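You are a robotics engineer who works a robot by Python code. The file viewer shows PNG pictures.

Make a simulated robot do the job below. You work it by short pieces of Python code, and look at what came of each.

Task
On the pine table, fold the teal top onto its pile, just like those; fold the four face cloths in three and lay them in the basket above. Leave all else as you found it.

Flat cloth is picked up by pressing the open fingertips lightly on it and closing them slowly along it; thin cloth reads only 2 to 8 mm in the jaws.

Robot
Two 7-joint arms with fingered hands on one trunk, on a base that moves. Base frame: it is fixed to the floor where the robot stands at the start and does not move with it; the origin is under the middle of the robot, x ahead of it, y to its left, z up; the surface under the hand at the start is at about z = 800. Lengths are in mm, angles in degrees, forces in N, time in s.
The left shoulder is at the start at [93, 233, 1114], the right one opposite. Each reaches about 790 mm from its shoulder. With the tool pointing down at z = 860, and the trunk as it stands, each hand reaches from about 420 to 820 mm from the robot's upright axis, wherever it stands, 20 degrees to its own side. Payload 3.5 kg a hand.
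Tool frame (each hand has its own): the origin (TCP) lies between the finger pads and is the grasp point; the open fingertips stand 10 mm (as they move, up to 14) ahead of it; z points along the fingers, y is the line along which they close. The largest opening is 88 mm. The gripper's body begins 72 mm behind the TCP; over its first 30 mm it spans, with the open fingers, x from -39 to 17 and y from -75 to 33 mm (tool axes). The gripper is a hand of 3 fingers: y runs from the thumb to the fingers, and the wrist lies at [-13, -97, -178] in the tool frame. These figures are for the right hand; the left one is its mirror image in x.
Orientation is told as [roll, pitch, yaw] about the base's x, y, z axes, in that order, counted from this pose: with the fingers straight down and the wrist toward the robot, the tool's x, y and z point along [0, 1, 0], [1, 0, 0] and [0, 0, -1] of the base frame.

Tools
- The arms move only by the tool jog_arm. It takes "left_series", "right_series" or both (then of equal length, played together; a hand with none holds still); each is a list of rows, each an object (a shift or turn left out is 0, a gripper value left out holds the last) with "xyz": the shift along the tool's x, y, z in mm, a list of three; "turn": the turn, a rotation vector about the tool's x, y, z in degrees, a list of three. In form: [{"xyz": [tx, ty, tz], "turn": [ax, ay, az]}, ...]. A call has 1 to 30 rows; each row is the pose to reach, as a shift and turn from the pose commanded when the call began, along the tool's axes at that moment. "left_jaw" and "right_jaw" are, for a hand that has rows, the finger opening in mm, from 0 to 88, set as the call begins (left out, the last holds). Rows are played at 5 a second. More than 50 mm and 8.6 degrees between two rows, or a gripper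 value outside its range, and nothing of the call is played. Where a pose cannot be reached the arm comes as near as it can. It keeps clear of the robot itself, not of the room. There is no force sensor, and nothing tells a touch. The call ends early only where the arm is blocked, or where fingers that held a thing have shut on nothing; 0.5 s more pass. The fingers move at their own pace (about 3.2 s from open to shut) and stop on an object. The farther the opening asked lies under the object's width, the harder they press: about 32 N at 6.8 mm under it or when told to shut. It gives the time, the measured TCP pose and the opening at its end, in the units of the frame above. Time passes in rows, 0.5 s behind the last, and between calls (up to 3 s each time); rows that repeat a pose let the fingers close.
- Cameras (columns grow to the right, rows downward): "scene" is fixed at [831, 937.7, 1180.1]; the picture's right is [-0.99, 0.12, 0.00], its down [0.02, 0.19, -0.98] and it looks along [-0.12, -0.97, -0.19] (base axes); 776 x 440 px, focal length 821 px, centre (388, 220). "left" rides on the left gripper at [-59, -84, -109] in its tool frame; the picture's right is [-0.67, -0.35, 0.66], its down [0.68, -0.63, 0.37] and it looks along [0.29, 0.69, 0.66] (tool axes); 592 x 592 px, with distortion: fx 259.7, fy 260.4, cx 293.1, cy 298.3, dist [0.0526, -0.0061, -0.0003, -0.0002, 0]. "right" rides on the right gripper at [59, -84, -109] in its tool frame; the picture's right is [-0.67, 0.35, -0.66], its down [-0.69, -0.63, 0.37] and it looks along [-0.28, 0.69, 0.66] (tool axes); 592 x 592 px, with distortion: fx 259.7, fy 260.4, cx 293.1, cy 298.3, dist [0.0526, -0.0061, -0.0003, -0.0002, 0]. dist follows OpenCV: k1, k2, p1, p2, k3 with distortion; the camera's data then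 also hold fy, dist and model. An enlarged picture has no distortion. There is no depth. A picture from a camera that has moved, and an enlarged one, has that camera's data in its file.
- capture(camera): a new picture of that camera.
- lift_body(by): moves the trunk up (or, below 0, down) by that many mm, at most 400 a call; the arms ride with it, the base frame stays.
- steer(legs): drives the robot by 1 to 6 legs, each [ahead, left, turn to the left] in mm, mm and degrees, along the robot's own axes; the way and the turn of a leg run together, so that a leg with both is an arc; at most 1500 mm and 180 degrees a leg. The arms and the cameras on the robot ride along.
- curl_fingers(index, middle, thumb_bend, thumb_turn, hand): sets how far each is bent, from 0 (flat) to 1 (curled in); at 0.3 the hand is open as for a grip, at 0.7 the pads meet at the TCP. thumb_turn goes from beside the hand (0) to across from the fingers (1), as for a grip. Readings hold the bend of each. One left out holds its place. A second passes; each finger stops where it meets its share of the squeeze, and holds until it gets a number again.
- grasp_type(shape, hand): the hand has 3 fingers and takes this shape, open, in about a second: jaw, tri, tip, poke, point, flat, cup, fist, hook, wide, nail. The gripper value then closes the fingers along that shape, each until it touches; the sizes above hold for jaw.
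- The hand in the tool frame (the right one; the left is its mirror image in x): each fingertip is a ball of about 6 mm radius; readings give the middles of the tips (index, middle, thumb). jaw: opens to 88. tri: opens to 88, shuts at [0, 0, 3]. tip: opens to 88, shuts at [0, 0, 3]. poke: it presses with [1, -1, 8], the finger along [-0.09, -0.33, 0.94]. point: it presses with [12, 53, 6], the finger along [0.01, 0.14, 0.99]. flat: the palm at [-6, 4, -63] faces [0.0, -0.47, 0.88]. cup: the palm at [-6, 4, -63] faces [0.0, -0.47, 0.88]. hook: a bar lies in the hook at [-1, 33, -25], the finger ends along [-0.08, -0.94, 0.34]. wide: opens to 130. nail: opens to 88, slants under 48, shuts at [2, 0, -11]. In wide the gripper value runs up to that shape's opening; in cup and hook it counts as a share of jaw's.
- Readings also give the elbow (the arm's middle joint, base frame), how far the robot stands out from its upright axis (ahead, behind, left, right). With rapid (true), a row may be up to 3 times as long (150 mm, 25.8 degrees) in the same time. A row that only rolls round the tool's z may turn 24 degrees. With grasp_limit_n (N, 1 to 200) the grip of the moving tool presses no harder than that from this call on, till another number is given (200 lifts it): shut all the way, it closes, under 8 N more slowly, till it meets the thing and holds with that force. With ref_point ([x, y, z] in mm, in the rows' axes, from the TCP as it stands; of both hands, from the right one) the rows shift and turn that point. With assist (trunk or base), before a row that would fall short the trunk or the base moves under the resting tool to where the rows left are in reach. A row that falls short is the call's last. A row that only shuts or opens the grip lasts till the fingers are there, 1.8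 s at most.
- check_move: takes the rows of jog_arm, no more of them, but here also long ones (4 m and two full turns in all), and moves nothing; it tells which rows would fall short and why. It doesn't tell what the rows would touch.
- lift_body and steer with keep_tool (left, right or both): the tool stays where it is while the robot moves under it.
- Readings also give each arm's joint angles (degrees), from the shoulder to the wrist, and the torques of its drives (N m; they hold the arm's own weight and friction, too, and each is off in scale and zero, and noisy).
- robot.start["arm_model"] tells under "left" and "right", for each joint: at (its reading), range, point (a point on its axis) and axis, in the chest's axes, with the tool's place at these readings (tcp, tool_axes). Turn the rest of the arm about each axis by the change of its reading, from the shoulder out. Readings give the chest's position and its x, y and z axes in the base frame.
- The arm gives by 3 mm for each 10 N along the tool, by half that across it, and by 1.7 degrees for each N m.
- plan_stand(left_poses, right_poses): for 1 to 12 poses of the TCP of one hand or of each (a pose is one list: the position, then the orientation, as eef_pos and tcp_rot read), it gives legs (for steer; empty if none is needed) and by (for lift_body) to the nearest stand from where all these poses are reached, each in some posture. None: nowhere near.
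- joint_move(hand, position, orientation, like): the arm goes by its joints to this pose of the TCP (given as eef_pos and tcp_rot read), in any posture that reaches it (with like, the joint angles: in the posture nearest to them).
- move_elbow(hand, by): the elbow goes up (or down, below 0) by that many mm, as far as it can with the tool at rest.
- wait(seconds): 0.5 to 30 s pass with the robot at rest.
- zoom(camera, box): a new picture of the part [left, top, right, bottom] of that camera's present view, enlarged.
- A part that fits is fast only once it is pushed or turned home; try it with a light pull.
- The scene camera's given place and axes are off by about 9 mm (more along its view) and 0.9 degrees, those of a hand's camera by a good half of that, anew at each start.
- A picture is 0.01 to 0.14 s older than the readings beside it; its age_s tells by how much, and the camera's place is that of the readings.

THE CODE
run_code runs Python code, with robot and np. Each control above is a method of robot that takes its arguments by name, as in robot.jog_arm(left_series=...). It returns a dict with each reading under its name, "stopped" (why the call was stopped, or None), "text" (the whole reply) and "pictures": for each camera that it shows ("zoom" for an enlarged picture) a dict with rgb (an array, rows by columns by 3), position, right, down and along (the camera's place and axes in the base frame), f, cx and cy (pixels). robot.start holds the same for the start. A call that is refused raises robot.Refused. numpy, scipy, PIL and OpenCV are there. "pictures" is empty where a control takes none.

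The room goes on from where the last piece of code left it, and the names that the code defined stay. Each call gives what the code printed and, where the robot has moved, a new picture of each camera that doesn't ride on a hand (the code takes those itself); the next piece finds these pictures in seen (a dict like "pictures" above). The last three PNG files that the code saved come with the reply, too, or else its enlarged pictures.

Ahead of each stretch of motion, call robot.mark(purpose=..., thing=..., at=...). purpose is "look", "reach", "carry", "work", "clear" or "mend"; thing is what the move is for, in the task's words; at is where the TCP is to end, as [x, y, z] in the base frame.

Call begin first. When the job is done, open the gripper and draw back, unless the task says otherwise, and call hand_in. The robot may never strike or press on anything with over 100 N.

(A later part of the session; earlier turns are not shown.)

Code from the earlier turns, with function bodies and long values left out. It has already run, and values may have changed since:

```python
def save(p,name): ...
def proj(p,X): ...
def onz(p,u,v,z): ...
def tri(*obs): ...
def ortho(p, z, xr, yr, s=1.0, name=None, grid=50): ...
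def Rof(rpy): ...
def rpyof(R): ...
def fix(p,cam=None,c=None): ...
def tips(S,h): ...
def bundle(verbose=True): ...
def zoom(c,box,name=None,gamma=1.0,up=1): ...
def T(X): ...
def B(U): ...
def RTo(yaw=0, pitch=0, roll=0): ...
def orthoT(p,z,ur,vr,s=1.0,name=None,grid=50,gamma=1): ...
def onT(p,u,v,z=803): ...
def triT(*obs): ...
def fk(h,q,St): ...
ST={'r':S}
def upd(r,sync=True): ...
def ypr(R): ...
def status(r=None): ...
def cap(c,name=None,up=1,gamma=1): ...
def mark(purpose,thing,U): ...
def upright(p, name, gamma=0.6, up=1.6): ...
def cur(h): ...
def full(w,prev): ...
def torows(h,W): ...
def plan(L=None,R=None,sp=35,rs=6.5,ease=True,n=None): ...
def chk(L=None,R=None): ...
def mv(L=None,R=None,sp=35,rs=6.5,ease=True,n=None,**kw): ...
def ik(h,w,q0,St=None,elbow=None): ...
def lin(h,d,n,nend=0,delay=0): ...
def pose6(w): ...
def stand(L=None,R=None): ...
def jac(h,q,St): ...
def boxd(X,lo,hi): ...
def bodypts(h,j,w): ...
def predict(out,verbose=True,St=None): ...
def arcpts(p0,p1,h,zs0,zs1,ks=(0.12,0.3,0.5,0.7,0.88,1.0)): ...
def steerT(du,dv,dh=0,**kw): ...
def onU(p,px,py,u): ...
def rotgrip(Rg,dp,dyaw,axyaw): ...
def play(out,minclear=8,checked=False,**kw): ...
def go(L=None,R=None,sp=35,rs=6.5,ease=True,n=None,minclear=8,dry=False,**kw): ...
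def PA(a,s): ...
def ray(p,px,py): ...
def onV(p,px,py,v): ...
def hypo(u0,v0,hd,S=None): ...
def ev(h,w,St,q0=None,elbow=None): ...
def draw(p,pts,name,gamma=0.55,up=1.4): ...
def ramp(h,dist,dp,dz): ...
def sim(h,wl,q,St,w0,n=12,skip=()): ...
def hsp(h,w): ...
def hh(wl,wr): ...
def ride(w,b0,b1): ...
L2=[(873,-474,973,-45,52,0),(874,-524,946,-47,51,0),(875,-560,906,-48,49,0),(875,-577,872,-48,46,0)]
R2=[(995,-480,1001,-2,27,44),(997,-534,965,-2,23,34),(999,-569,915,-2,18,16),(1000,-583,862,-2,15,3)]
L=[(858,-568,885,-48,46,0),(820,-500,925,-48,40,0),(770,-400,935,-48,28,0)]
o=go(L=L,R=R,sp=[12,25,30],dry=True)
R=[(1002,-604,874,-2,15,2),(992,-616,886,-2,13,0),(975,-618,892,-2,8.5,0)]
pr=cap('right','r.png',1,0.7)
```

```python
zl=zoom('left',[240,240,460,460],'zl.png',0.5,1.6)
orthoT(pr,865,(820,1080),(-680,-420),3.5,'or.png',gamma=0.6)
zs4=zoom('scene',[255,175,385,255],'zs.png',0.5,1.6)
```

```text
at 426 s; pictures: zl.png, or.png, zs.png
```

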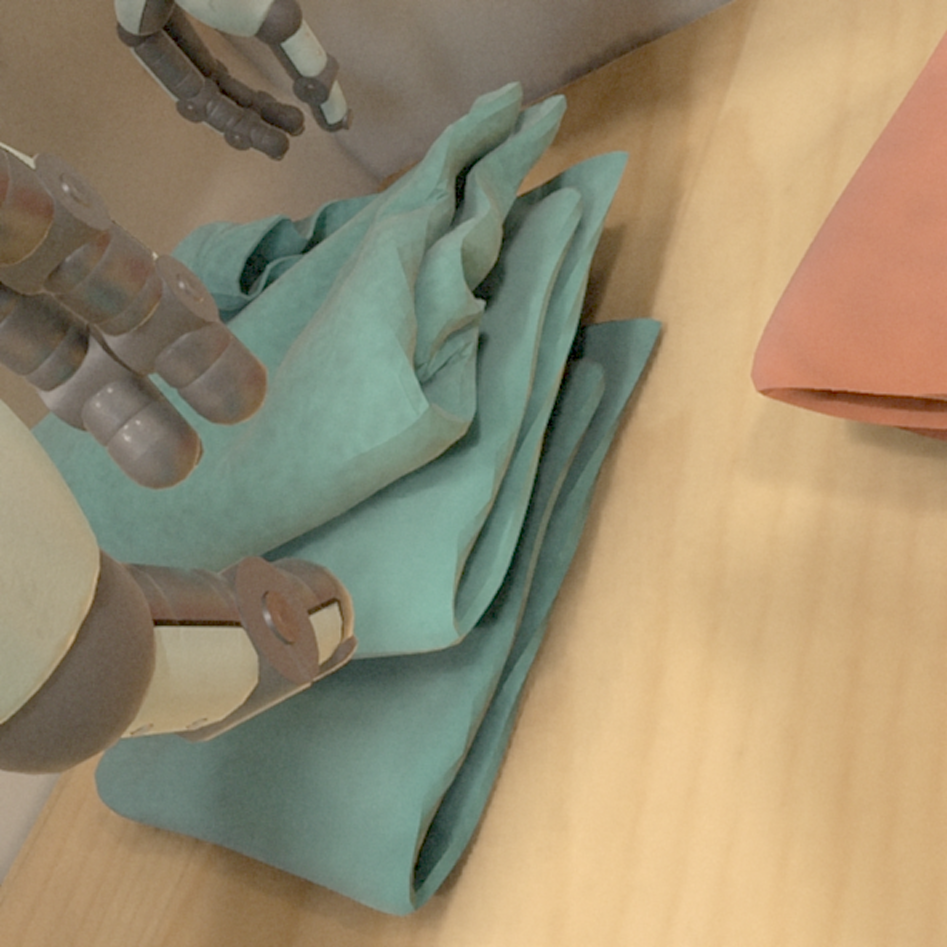

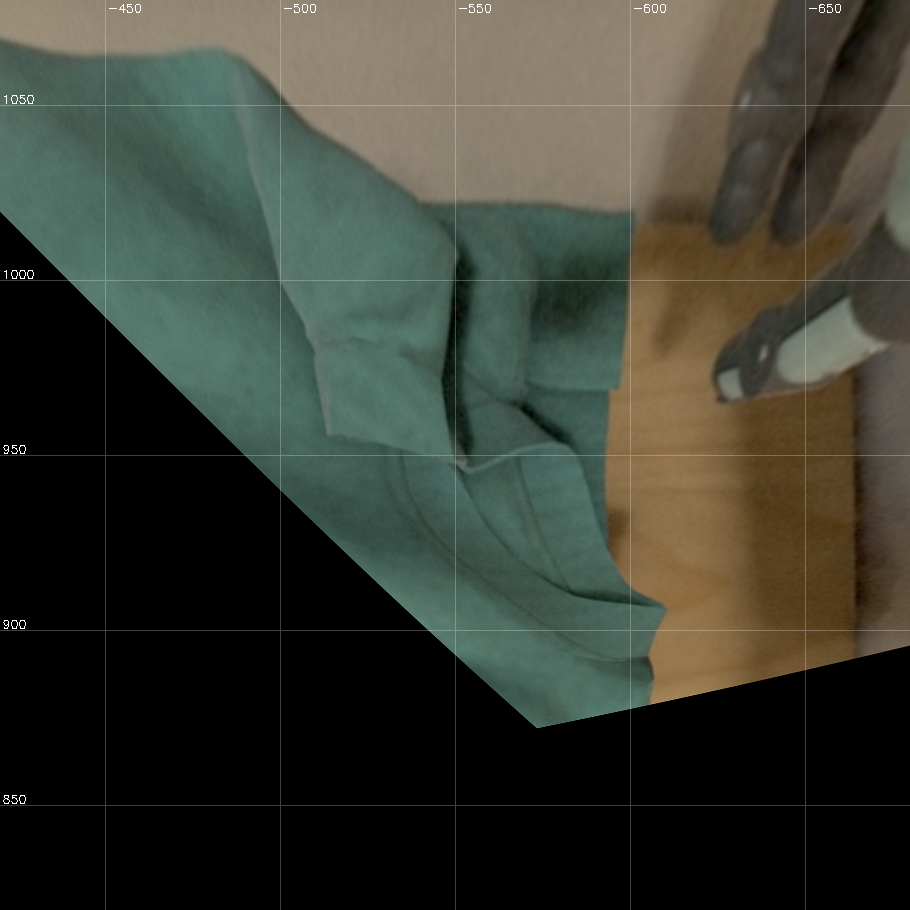

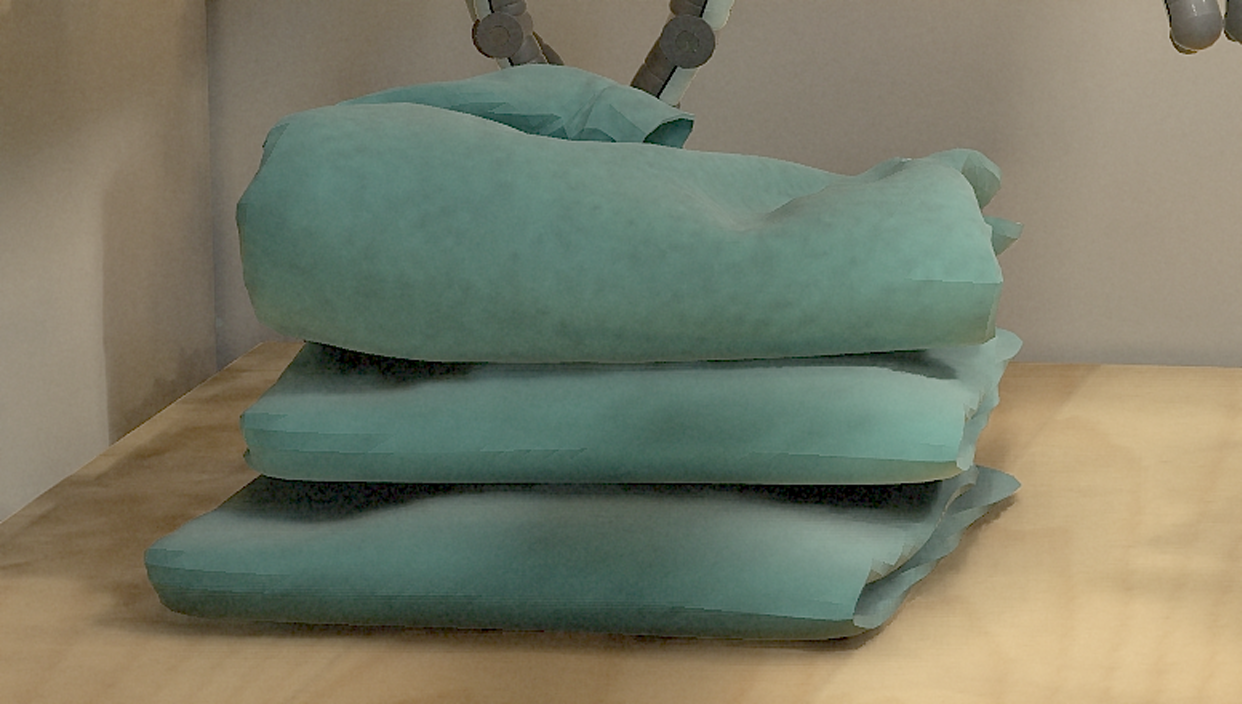

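```python
f=1/1.6
for nm,a,b in (('lowR',(661,321),(1020,485)),('lowL',(412,908),(856,625)),('upR',(627,152),(1022,342)),('upL',(455,640),(960,465)),('pkR',(565,97),(1022,225)),('pkL',(430,410),(1002,285))):
    print(nm,triT((zl,a[0]*f,a[1]*f),(zs4,b[0]*f,b[1]*f)))
print('dogear tip',triT((zs4,693*f,120*f),(pr,78,254)),triT((zs4,693*f,120*f),(pr,142,322)))
print(onV(zs4,540*f,65*f,-520),onV(zs4,380*f,102*f,-470),onV(zs4,238*f,210*f,-455),onV(zs4,245*f,420*f,-428),onV(zs4,146*f,555*f,-378))
```

```text
lowR (array([ 853.7, -555.4,  800.8]), [0.5, 0.5])
lowL (array([ 860.7, -384. ,  807.1]), [1.8, 1.8])
upR (array([ 862.3, -606.3,  826.3]), [0.9, 0.9])
upL (array([ 846.4, -434.3,  832.8]), [1.5, 1.5])
pkR (array([ 861.3, -602.8,  856.2]), [0.3, 0.3])
pkL (array([ 843.2, -474.6,  865.9]), [0.6, 0.6])
dogear tip (array([ 930.6, -525.5,  895.7]), [4.5, 4.5]) (array([ 933.2, -551.6,  889. ]), [0.5, 0.5])
[ 962.6 -520.   906.5] [ 988.4 -470.   905. ] [1018.6 -455.   881.4] [1010.3 -428.   837.7] [1019.1 -378.   817.1]
at 426 s; pictures: none, as the robot has not moved
```

```python
mark('mend','upper top of the teal pile',[934,-556,842])
R=[(945,-625,882,-2,0,0),(936,-626,862,-2,-3,0),(936,-624,842,-2,-3,0)]
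r=go(R=R,sp=[9,9,10],rj=60)
pl=cap('left','l.png',1,0.7);pr=cap('right','r.png',1,0.7)
print([T(t).round() for t in tips(ST['r'],'right')])
o=go(R=[(934,-558,842,-3,-3,0)],sp=8,dry=True)
```

```text
right clear {'wall': 18, 'rail': 32, 'shelf': 32, 'back': 74, 'table': 85, 'rust': 104, 'rust2': 100, 'teal': 81} end elbow [ 561. -626. 1024.] q [110  49 -89  34 119 -64  25] lim 26 err 0
t 428.5 stopped None base [ 152.4 -263.3] -3.2 chest [ 236.8 -273.   987.8] bow 21.1 travel [-83.0, 372.0] out [860.0, 260.0, 350.0, 410.0]
  left [ 770.1 -399.6  934.6] [-47.7  28.1   0. ] w 22.9 elbow [ 5.764e+02 -9.000e-01  1.128e+03] q [ 134   46 -101  101   51  -34   92]
  right [ 936.1 -623.8  841.9] [-2.  -3.2 -0.1] w 61.2 elbow [ 555.4 -629.4 1032. ] q [112  50 -93  36 120 -63  26]
[array([ 972., -621.,  838.]), array([ 972., -634.,  836.]), array([ 900., -623.,  841.])]
right clear {'wall': 19, 'rail': 33, 'shelf': 68, 'back': 96, 'table': 85, 'rust': 107, 'rust2': 100, 'teal': 40} end elbow [ 563. -614. 1041.] q [115  48 -97  44 116 -62  39] lim 32 err 0
at 429 s; pictures: scene, l.png, r.png
```

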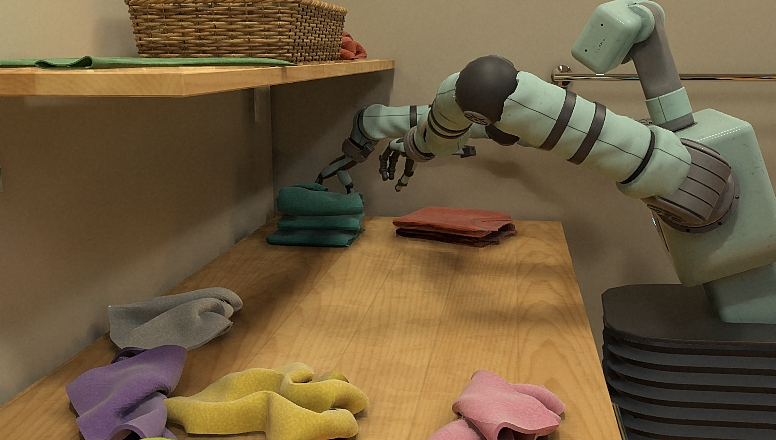

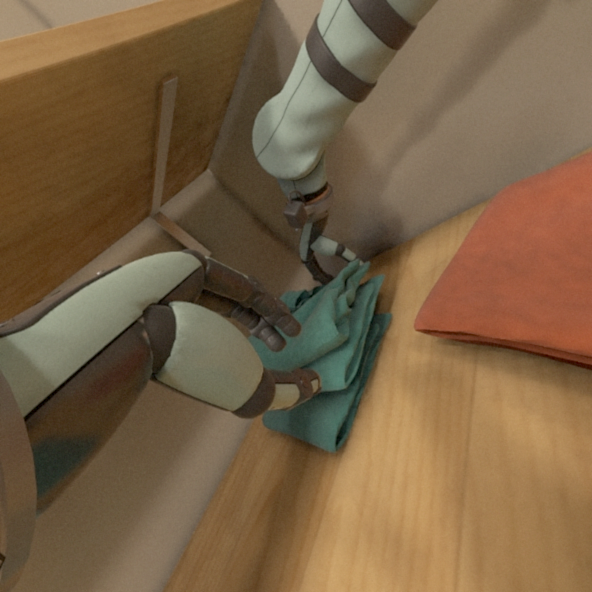

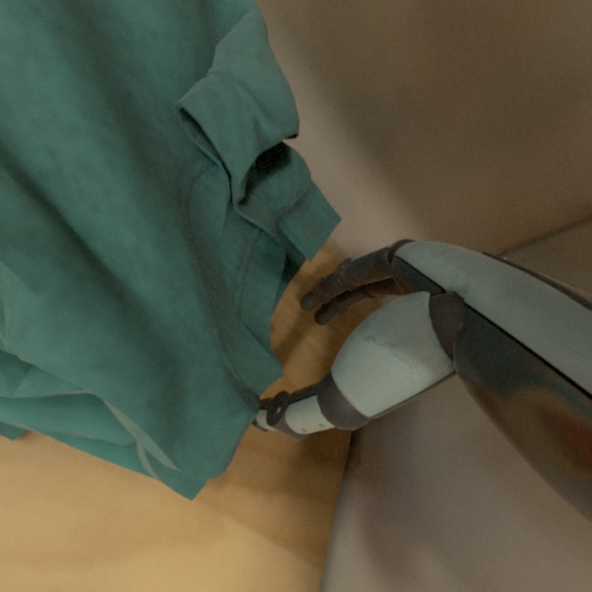

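```python
r=go(R=[(936,-616,837,-2,-3,0),(935,-580,837,-3,-3,0)],sp=8)
pl=cap('left',None)
zl=zoom('left',[240,240,460,460],'zl.png',0.5,1.6)
zs4=zoom('scene',[255,175,385,255],'zs.png',0.5,1.6)
```

```text
right clear {'wall': 19, 'rail': 35, 'shelf': 71, 'back': 95, 'table': 80, 'rust': 106, 'rust2': 96, 'teal': 45} end elbow [ 562. -620. 1035.] q [113  49 -96  42 117 -61  35] lim 32 err 0
t 430.2 stopped None base [ 152.4 -263.3] -3.2 chest [ 236.7 -273.   987.8] bow 21.1 travel [-83.0, 372.0] out [860.0, 260.0, 350.0, 410.0]
  left [ 770.  -399.7  934.7] [-47.7  28.1   0. ] w 22.9 elbow [ 5.764e+02 -9.000e-01  1.128e+03] q [ 134   46 -101  101   51  -34   92]
  right [ 934.3 -579.6  836.7] [-2.9 -2.8  0. ] w 59.7 elbow [ 555.6 -626.2 1039. ] q [114  50 -96  45 115 -61  37]
at 431 s; pictures: scene, zl.png, zs.png
```

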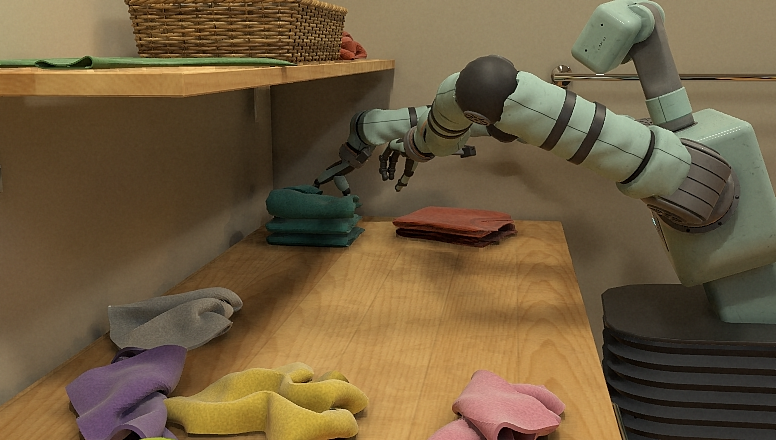

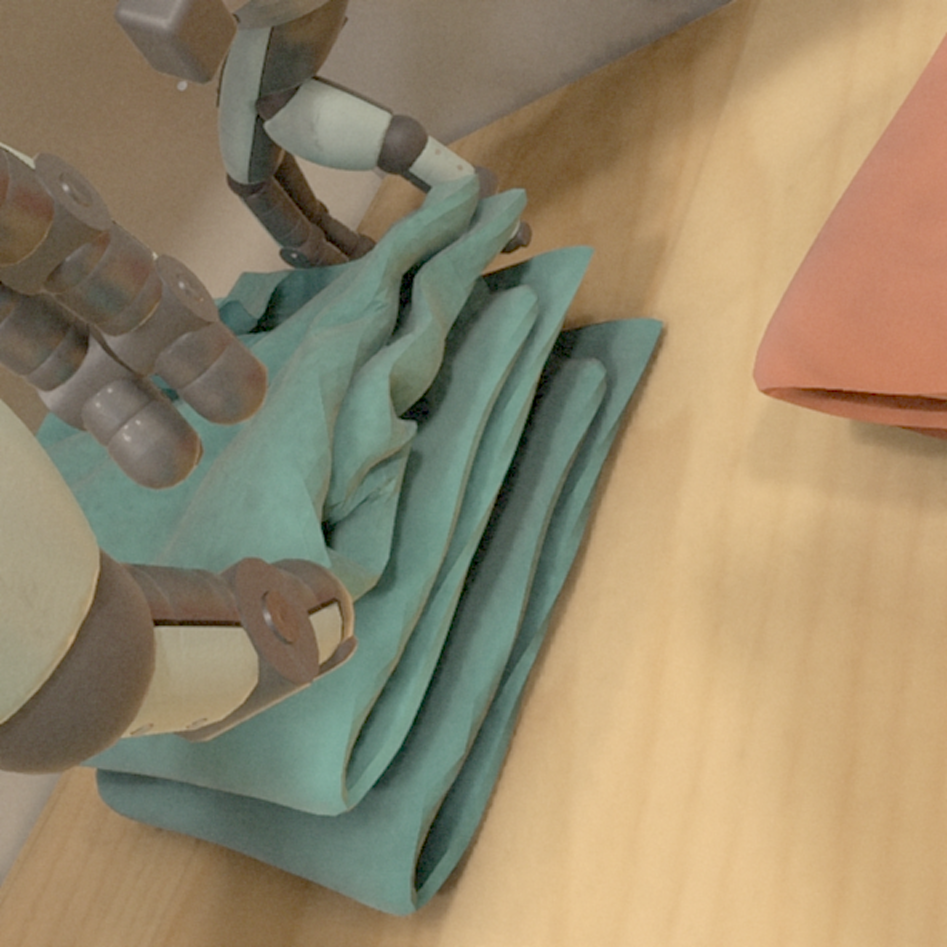

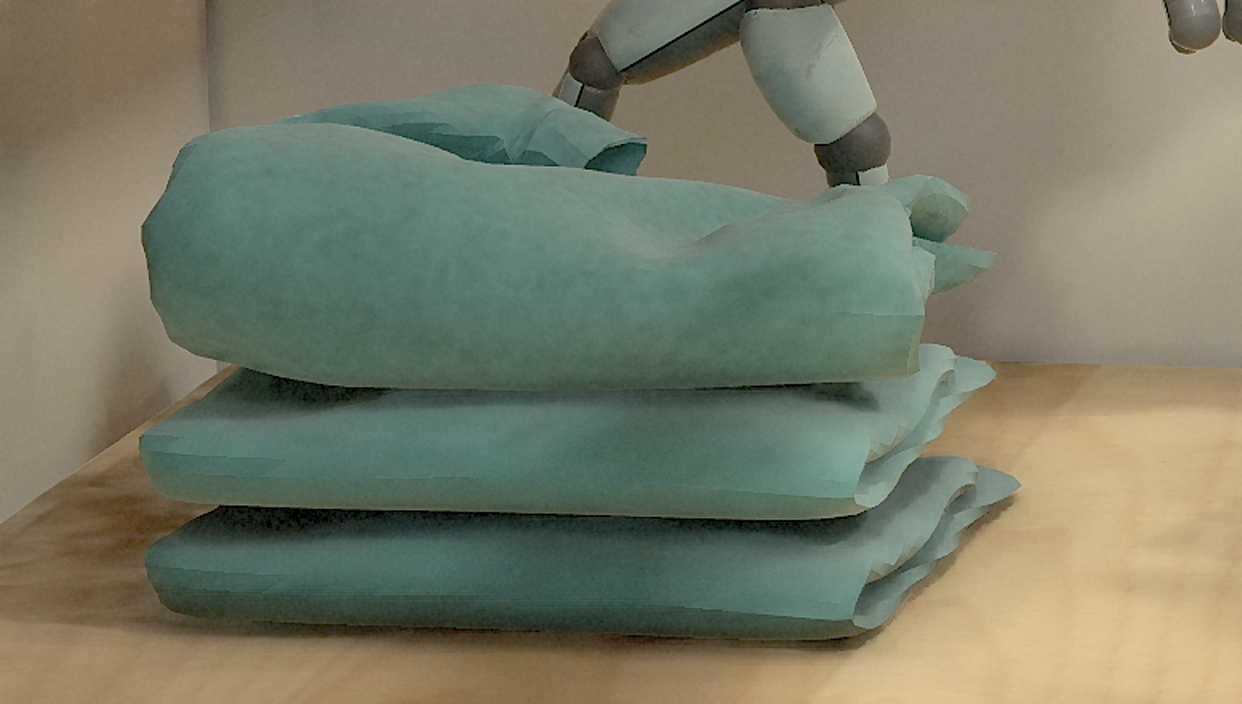

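```python
for nm,a,b in (('upR',(592,248),(996,372)),('upL',(343,808),(857,500)),('pkR',(527,190),(996,258))):
    print(nm,triT((zl,a[0]*f,a[1]*f),(zs4,b[0]*f,b[1]*f)))
print(onV(zs4,140*f,440*f,-390),onV(zs4,142*f,235*f,-420))
```

```text
upR (array([ 861.3, -564.6,  827. ]), [0.8, 0.8])
upL (array([ 861.8, -393.1,  833.2]), [1.6, 1.6])
pkR (array([ 860.9, -563.1,  855.5]), [0.7, 0.7])
[1023.5 -390.   840.6] [1030.9 -420.   881.5]
at 431 s; pictures: none, as the robot has not moved
```

```python
r=go(R=[(934,-566,837,-2.5,-3,0)],sp=7,quiet=True)
mark('reach','far shoulder of the folded teal top',[960,-490,925])
r=go(R=[(935,-580,846,-2,-2,0),(942,-586,900,-2,5,0),(960,-560,928,-2,15,0)],sp=[10,18,18],rj=20)
pl=cap('left',None);pr=cap('right','r.png',1,0.7)
zl=zoom('left',[220,240,440,460],'zl.png',0.5,1.6)
zs4=zoom('scene',[250,165,385,255],'zs.png',0.5,1.6)
```

```text
right clear {'wall': 25, 'rail': 35, 'shelf': 73, 'back': 97, 'table': 80, 'rust': 112, 'rust2': 95, 'teal': 38} end elbow [ 562. -618. 1036.] q [114  49 -96  44 115 -61  38] lim 40 err 0
right clear {'wall': 1, 'rail': -5, 'shelf': 17, 'back': 91, 'table': 82, 'rust': 113, 'rust2': 97, 'teal': 43} end elbow [ 542. -641. 1077.] q [121  56 -98  56  98 -47  48] lim 41 err 0
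Traceback (most recent call last):
  File "code171", line 3, in <module>
    r=go(R=[(935,-580,846,-2,-2,0),(942,-586,900,-2,5,0),(960,-560,928,-2,15,0)],sp=[10,18,18],rj=20)
  File "code78", line 18, in go
    if w<minclear: raise RuntimeError('too close, not moved')
                   ^^^^^^^^^^^^^^^^^^^^^^^^^^^^^^^^^^^^^^^^^^
RuntimeError: too close, not moved
at 433 s; pictures: scene
```

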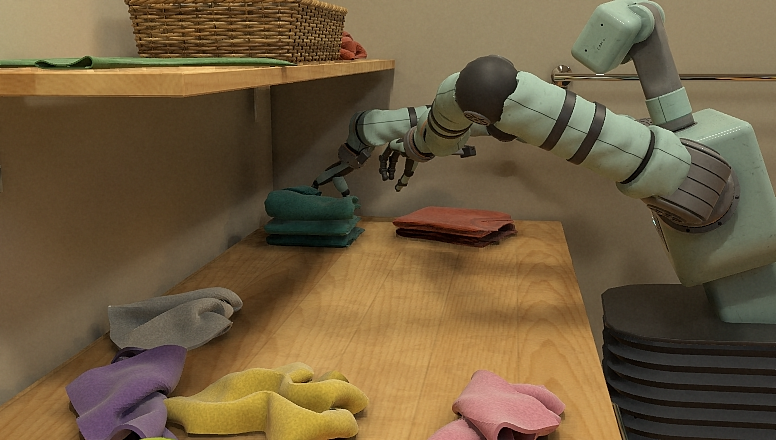

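```python
r=go(R=[(937,-580,846,-2,-2,0),(957,-586,892,-2,3.5,0),(992,-582,931,-2,17,0)],sp=[10,18,18],rj=20)
r=steerT(3,55,3.2)
pl=cap('left',None);pr=cap('right','r.png',1,0.7)
zl=zoom('left',[220,180,480,440],'zl.png',0.5,1.6)
zs4=zoom('scene',[250,165,385,255],'zs.png',0.5,1.6)
```

```text
right clear {'wall': 23, 'rail': 25, 'shelf': 18, 'back': 62, 'table': 82, 'rust': 113, 'rust2': 97, 'teal': 42} end elbow [ 561. -612. 1056.] q [117  49 -94  38 106 -45  31] lim 33 err 0
t 435.6 stopped None base [ 152.4 -263.3] -3.2 chest [ 236.7 -272.9  987.7] bow 21.1 travel [-83.0, 372.0] out [890.0, 260.0, 350.0, 390.0]
  left [ 770.1 -399.5  934.8] [-47.7  28.1   0. ] w 22.9 elbow [ 5.764e+02 -9.000e-01  1.128e+03] q [ 134   46 -101  101   52  -34   92]
  right [ 992.1 -581.4  931.4] [-2.  17.1  0.1] w 20.6 elbow [ 555.2 -617.  1062. ] q [119  50 -96  40 106 -45  33]
t 437.1 stopped None base [ 152.7 -208.7] -0.1 chest [ 238.6 -213.1  987.6] bow 21.1 travel [-83.0, 372.0] out [890.0, 250.0, 350.0, 400.0]
  left [ 778.1 -310.1  934.6] [-44.6  28.    0. ] w 22.9 elbow [ 563.4   77.4 1128. ] q [ 134   46 -101  101   52  -34   92]
  right [1009.7 -479.7  930.8] [ 1.2 17.   0.1] w 20.6 elbow [ 575.4 -539.  1062. ] q [119  50 -96  40 106 -45  33]
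at 437 s; pictures: scene, r.png, zl.png, zs.png
```

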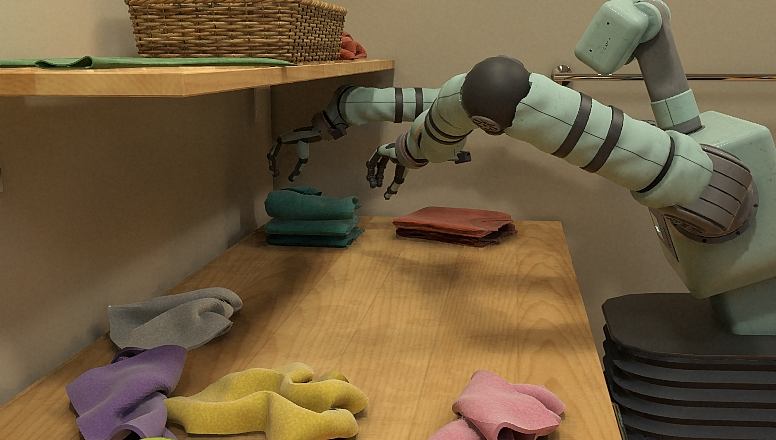

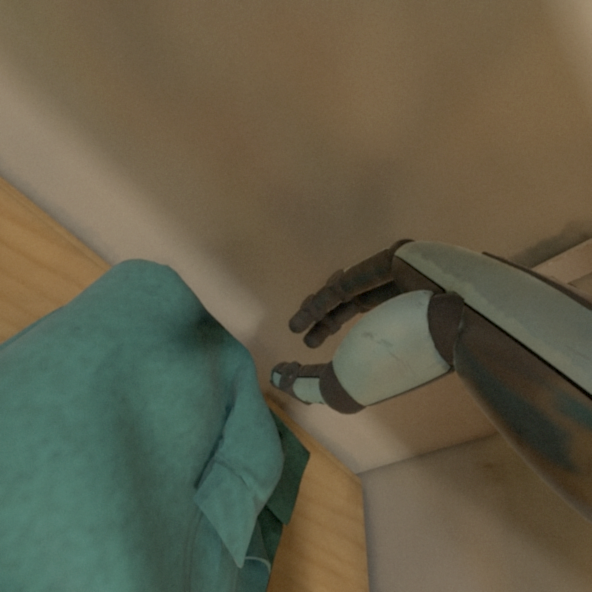

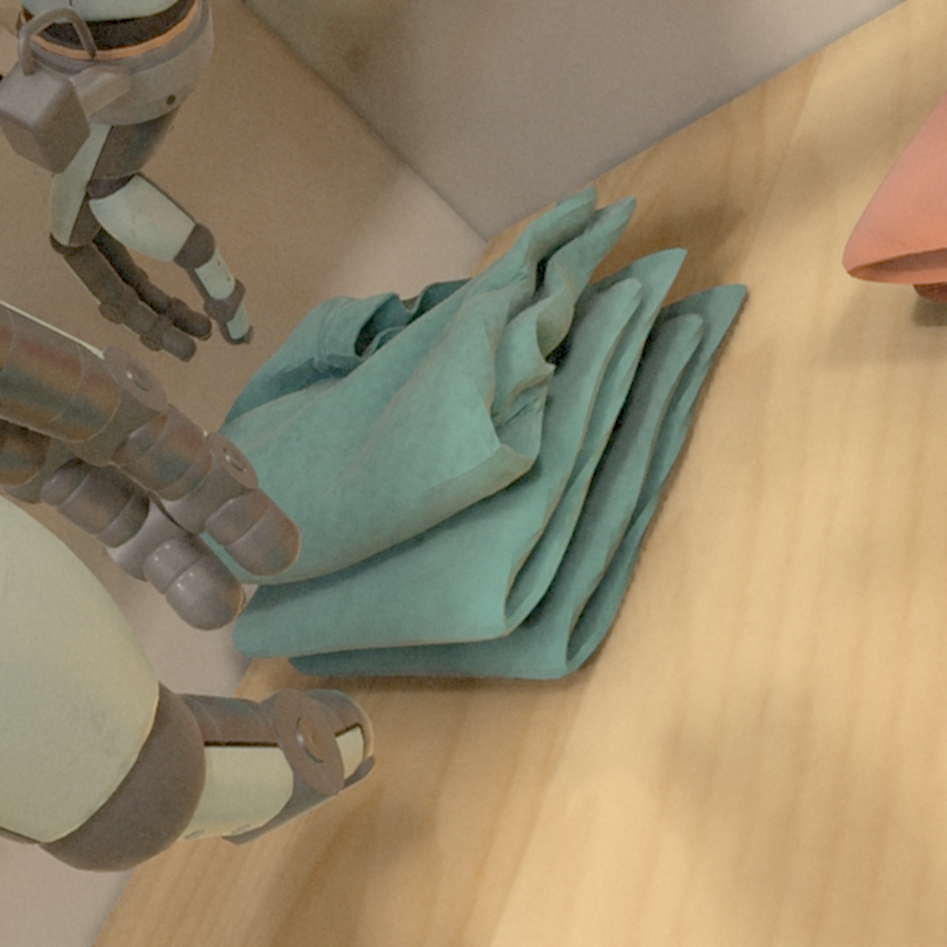

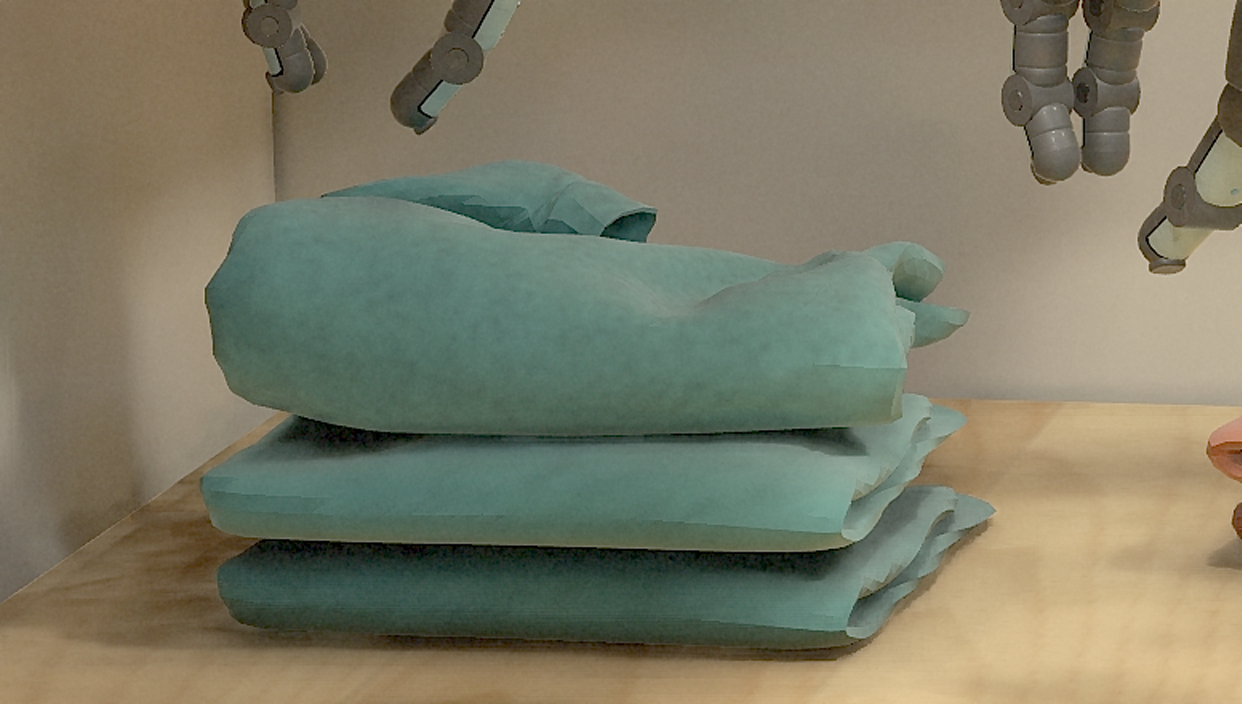

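```python
zr=zoom('right',[100,310,340,592],'zr.png',0.5,1.6)
print(triT((zs4,655*f,211*f),(pr,240,567)))
print(triT((zs4,605*f,232*f),(pr,194,497)))
print(triT((zl,393*f,294*f),(pr,240,567)),triT((zl,360*f,352*f),(pr,194,497)))
orthoT(pr,895,(880,1060),(-600,-380),4,'or.png',gamma=0.55)
```

```text
(array([ 936.1, -509. ,  888.6]), [0.6, 0.6])
(array([ 944.3, -478.5,  888.4]), [1.3, 1.3])
(array([ 935.1, -505.8,  891.2]), [1.2, 1.2]) (array([ 946.2, -479.9,  886.4]), [0.5, 0.5])
at 437 s; pictures: zr.png, or.png
```

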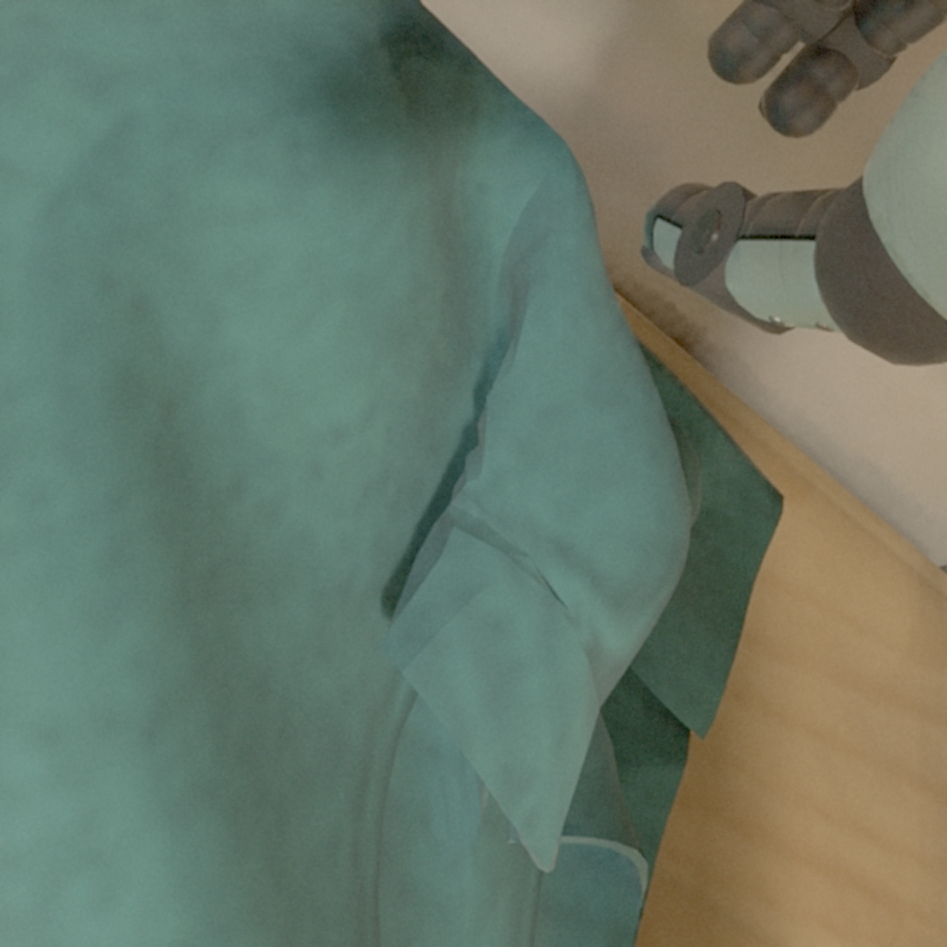

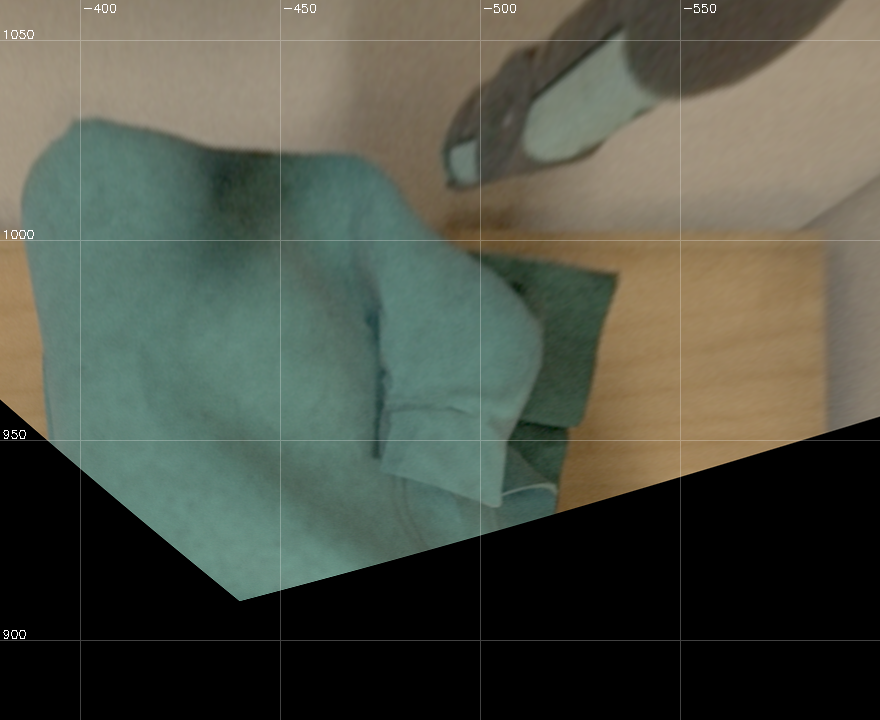

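```python
mark('work','far shoulder of the folded teal top',[992,-548,882])
r=go(R=[(985,-452,926,1,17,0),(970,-446,912,1,17,0),(970,-454,897,1,17,0)],sp=[16,12,9],quiet=True)
r=go(R=[(980,-500,890,1,15,0),(993,-548,881,1,14,0)],sp=10)
pl=cap('left',None);pr=cap('right','r.png',1,0.7)
zl=zoom('left',[220,180,480,440],'zl.png',0.5,1.6)
zs4=zoom('scene',[250,165,385,255],'zs.png',0.5,1.6)
```

```text
right clear {'wall': 73, 'rail': 46, 'shelf': 20, 'back': 51, 'teal': 102} end elbow [ 560. -572. 1078.] q [ 122   57 -106   64   89  -40   59] lim 41 err 0
right clear {'wall': 65, 'rail': 46, 'shelf': 54, 'back': 57, 'rust': 111, 'teal': 85} end elbow [ 569. -574. 1035.] q [111  55 -93  40 111 -43  22] lim 38 err 0
t 442.9 stopped None base [ 152.7 -208.9] -0.2 chest [ 238.1 -213.2  988.5] bow 21.0 travel [-83.0, 372.0] out [880.0, 250.0, 350.0, 430.0]
  left [ 778.1 -310.4  934.7] [-44.6  28.1   0. ] w 22.9 elbow [ 563.4   77.4 1128. ] q [ 133   46 -101  101   51  -34   92]
  right [ 992.8 -547.8  881.3] [ 1.  13.8  0.2] w 20.6 elbow [ 563.1 -577.6 1040. ] q [112  56 -93  42 110 -43  24]
at 443 s; pictures: scene, r.png, zl.png, zs.png
```

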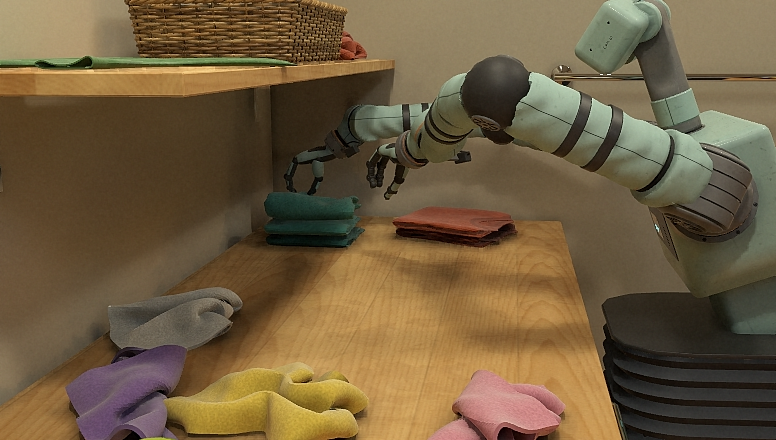

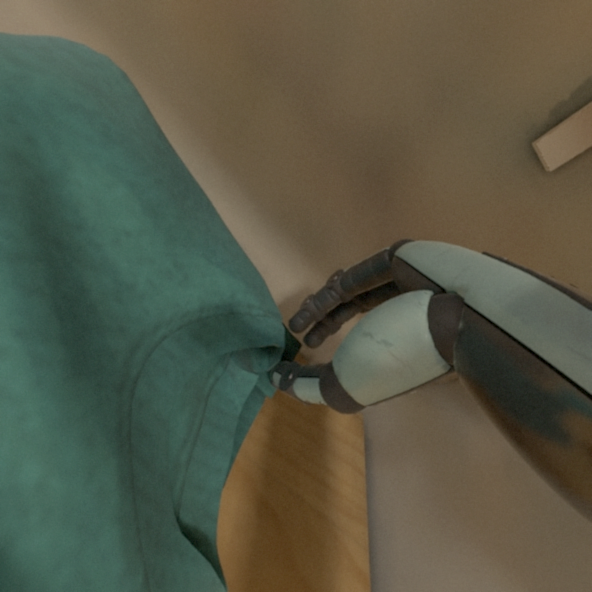

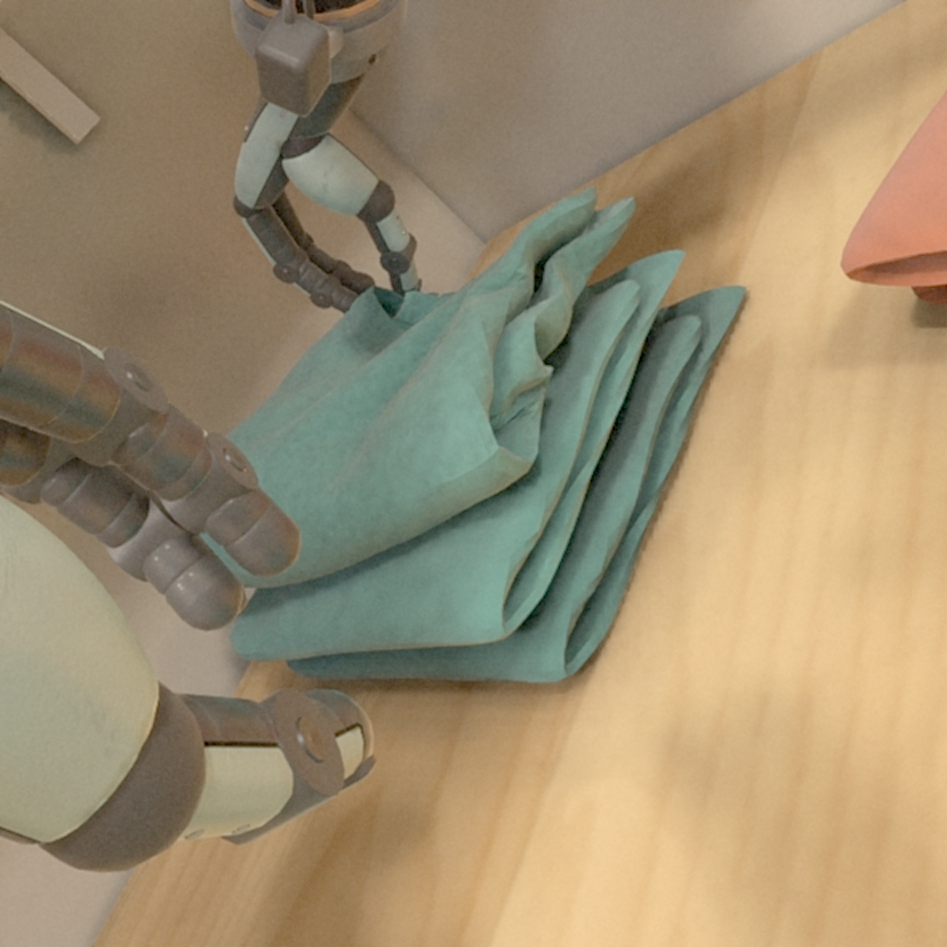

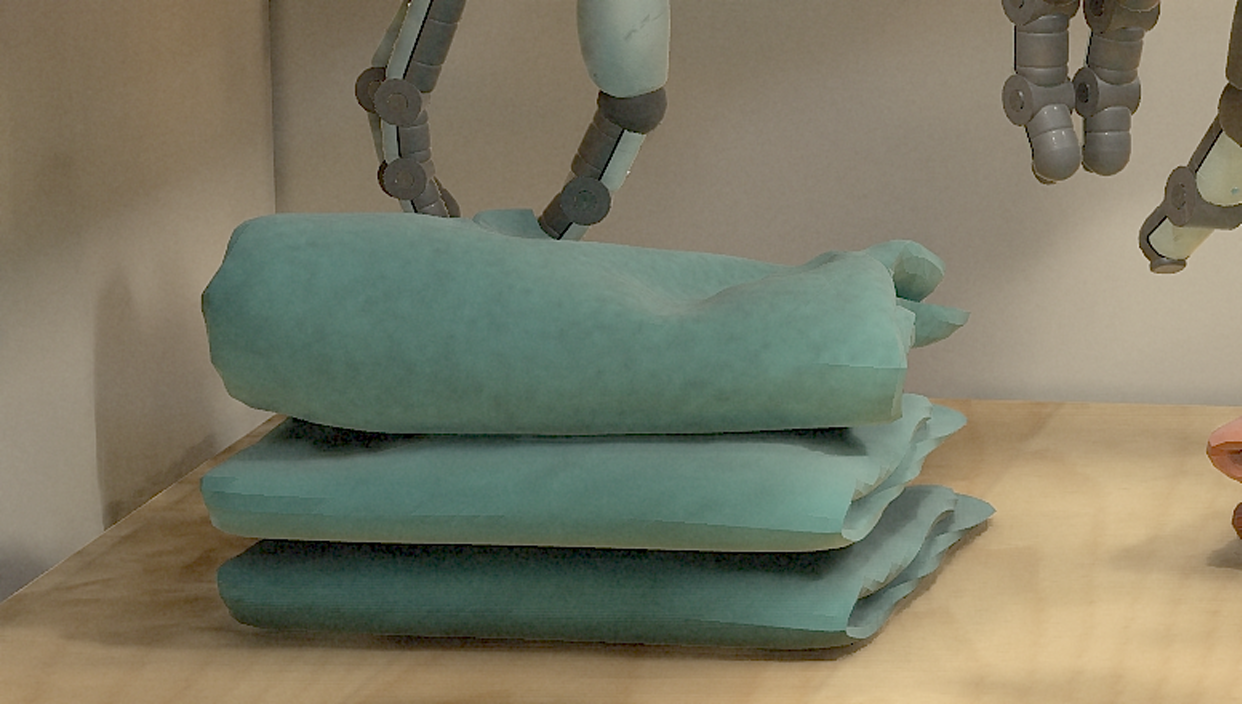

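```python
mark('work','fold of the teal top (pat flat)',[968,-428,876])
r=go(R=[(995,-560,880,1,14,0),(990,-556,915,1,16,0),(945,-490,932,1,18,0)],sp=[10,16,22],rj=60)
pr=cap('right','r.png',1,0.7)
orthoT(pr,880,(800,1080),(-620,-340),3.2,'or.png',gamma=0.55)
zs4=zoom('scene',[250,165,385,255],'zs.png',0.5,1.6)
```

```text
right clear {'wall': 36, 'rail': 4, 'shelf': 22, 'back': 55, 'rust': 108, 'teal': 85} end elbow [ 531. -609. 1096.] q [ 125   66 -104   72   89  -42   57] lim 34 err 0
Traceback (most recent call last):
  File "code175", line 2, in <module>
    r=go(R=[(995,-560,880,1,14,0),(990,-556,915,1,16,0),(945,-490,932,1,18,0)],sp=[10,16,22],rj=60)
  File "code78", line 18, in go
    if w<minclear: raise RuntimeError('too close, not moved')
                   ^^^^^^^^^^^^^^^^^^^^^^^^^^^^^^^^^^^^^^^^^^
RuntimeError: too close, not moved
at 443 s; pictures: scene
```

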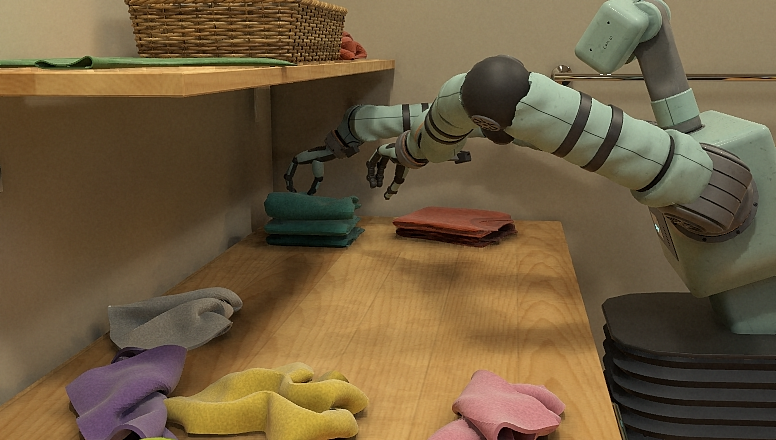

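```python
r=go(R=[(995,-560,880,1,14,0),(990,-552,914,1,14,0),(972,-432,922,1,12,0)],sp=[10,16,26],rj=56)
pr=cap('right','r.png',1,0.7)
zs4=zoom('scene',[250,165,385,255],'zs.png',0.5,1.6)
print([T(t).round() for t in tips(ST['r'],'right')],hh(cur('left'),cur('right')))
```

```text
right clear {'wall': 69, 'rail': 51, 'shelf': 17, 'back': 55, 'rust': 108, 'teal': 85} end elbow [ 570. -544. 1082.] q [ 123   52 -101   55  102  -50   50] lim 34 err 0
t 445.8 stopped None base [ 152.7 -208.9] -0.2 chest [ 238.7 -213.   987.4] bow 21.1 travel [-83.0, 372.0] out [870.0, 250.0, 350.0, 410.0]
  left [ 778.1 -310.1  934.7] [-44.6  28.1   0. ] w 22.9 elbow [ 563.4   77.4 1128. ] q [ 134   46 -101  101   52  -34   91]
  right [ 971.9 -432.   921.5] [ 0.9 12.3 -0. ] w 54.2 elbow [ 564.5 -548.2 1087. ] q [ 124   53 -102   57  101  -50   52]
[array([1006., -426.,  926.]), array([1004., -440.,  924.]), array([ 937., -433.,  913.])] (74, 7, 17, 'shelf', 17)
at 446 s; pictures: scene, r.png, zs.png
```

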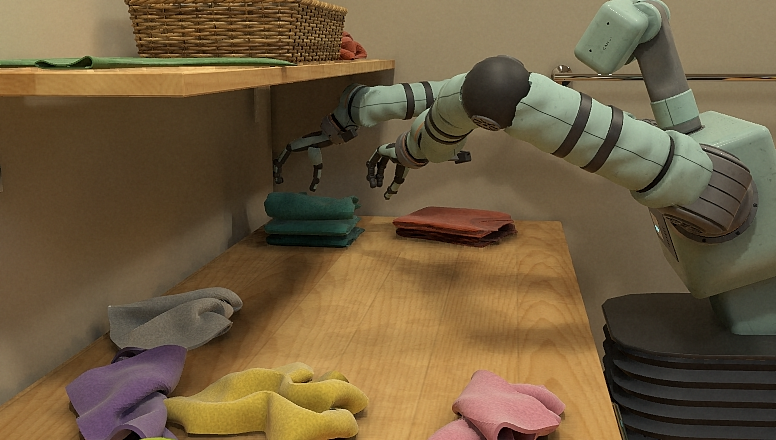

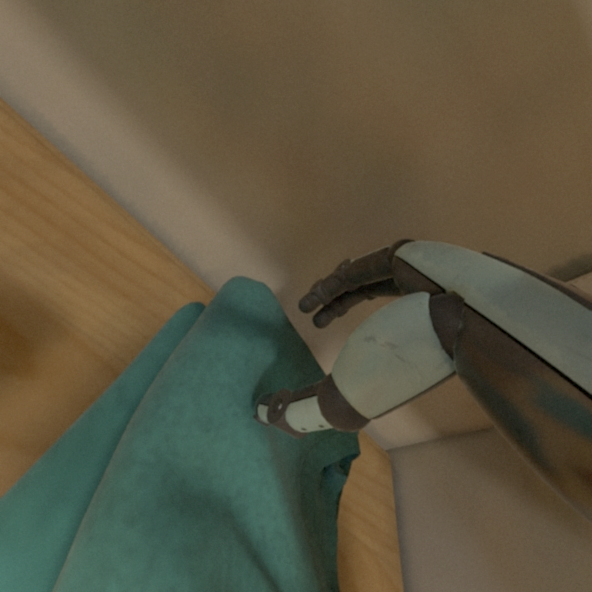

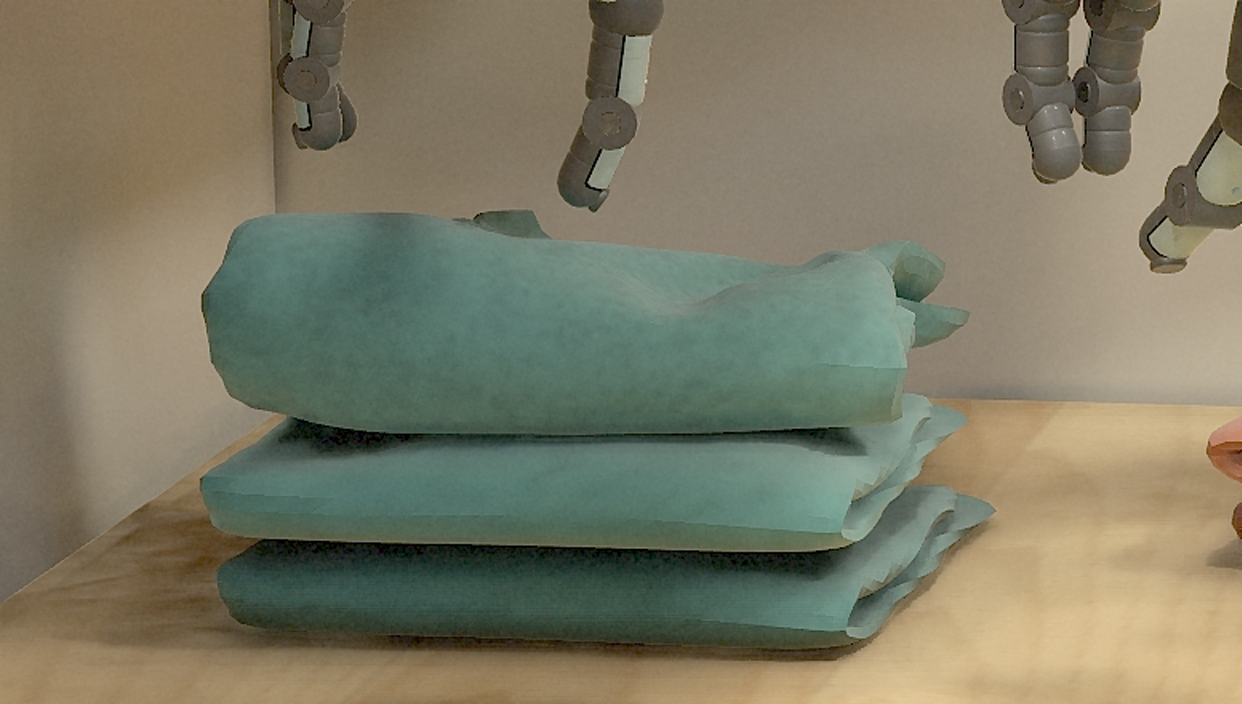

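```python
r=go(R=[(966,-428,900,1,7,0),(964,-426,872,1,5,0)],sp=[12,8])
zs4=zoom('scene',[250,165,385,255],'zs0.png',0.5,1.6)
r=go(R=[(960,-428,895,1,7,0),(940,-440,922,1,12,0)],sp=[12,16])
zs4=zoom('scene',[250,165,385,255],'zs.png',0.5,1.6)
pr=cap('right','r.png',1,0.7)
```

```text
right clear {'wall': 104, 'rail': 71, 'shelf': 20, 'back': 76, 'table': 119, 'teal': 72} end elbow [ 581. -532. 1060.] q [ 119   48 -101   51  107  -54   47] lim 46 err 0
t 447.5 stopped None base [ 152.7 -208.9] -0.2 chest [ 237.6 -212.7  987.7] bow 21.0 travel [-83.0, 372.0] out [860.0, 250.0, 350.0, 400.0]
  left [ 777.6 -310.   934.9] [-44.6  28.1   0. ] w 22.9 elbow [ 563.4   77.4 1128. ] q [ 134   46 -101  101   52  -33   91]
  right [ 963.1 -425.7  874.2] [ 0.9  5.1 -0.1] w 54.2 elbow [ 575.6 -535.8 1064. ] q [ 120   49 -100   52  106  -55   48]
right clear {'wall': 67, 'rail': 33, 'shelf': 18, 'back': 77, 'teal': 81} end elbow [ 549. -577. 1096.] q [ 125   59 -103   69   96  -50   59] lim 43 err 0
right joints allow a turn about the tool's z of: [70.0, -60.0]
stopped in row 5 (right hand): the held thing left the tool; the commanded pose is now the measured one
t 449.8 stopped stopped in row 5 (right hand): the held thing left the tool; the commanded pose is now the measured one base [ 152.7 -208.9] -0.2 chest [ 238.4 -213.   988.2] bow 21.0 travel [-83.0, 372.0] out [840.0, 250.0, 350.0, 440.0]
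  left [ 778.4 -310.2  934.5] [-44.6  28.   -0.1] w 22.9 elbow [ 563.4   77.4 1128. ] q [ 133   46 -101  101   51  -34   91]
  right [ 939.3 -439.7  921.1] [ 0.8 12.2  0.1] w 54.2 elbow [ 544.  -579.6 1103. ] q [ 127   60 -105   71   95  -50   61]
Traceback (most recent call last):
  File "code177", line 3, in <module>
    r=go(R=[(960,-428,895,1,7,0),(940,-440,922,1,12,0)],sp=[12,16])
  File "code78", line 19, in go
    return _play(out,**kw)
  File "code13", line 71, in play
    status();raise RuntimeError('move ended short')
             ^^^^^^^^^^^^^^^^^^^^^^^^^^^^^^^^^^^^^^
RuntimeError: move ended short
at 450 s; pictures: scene, zs0.png
```

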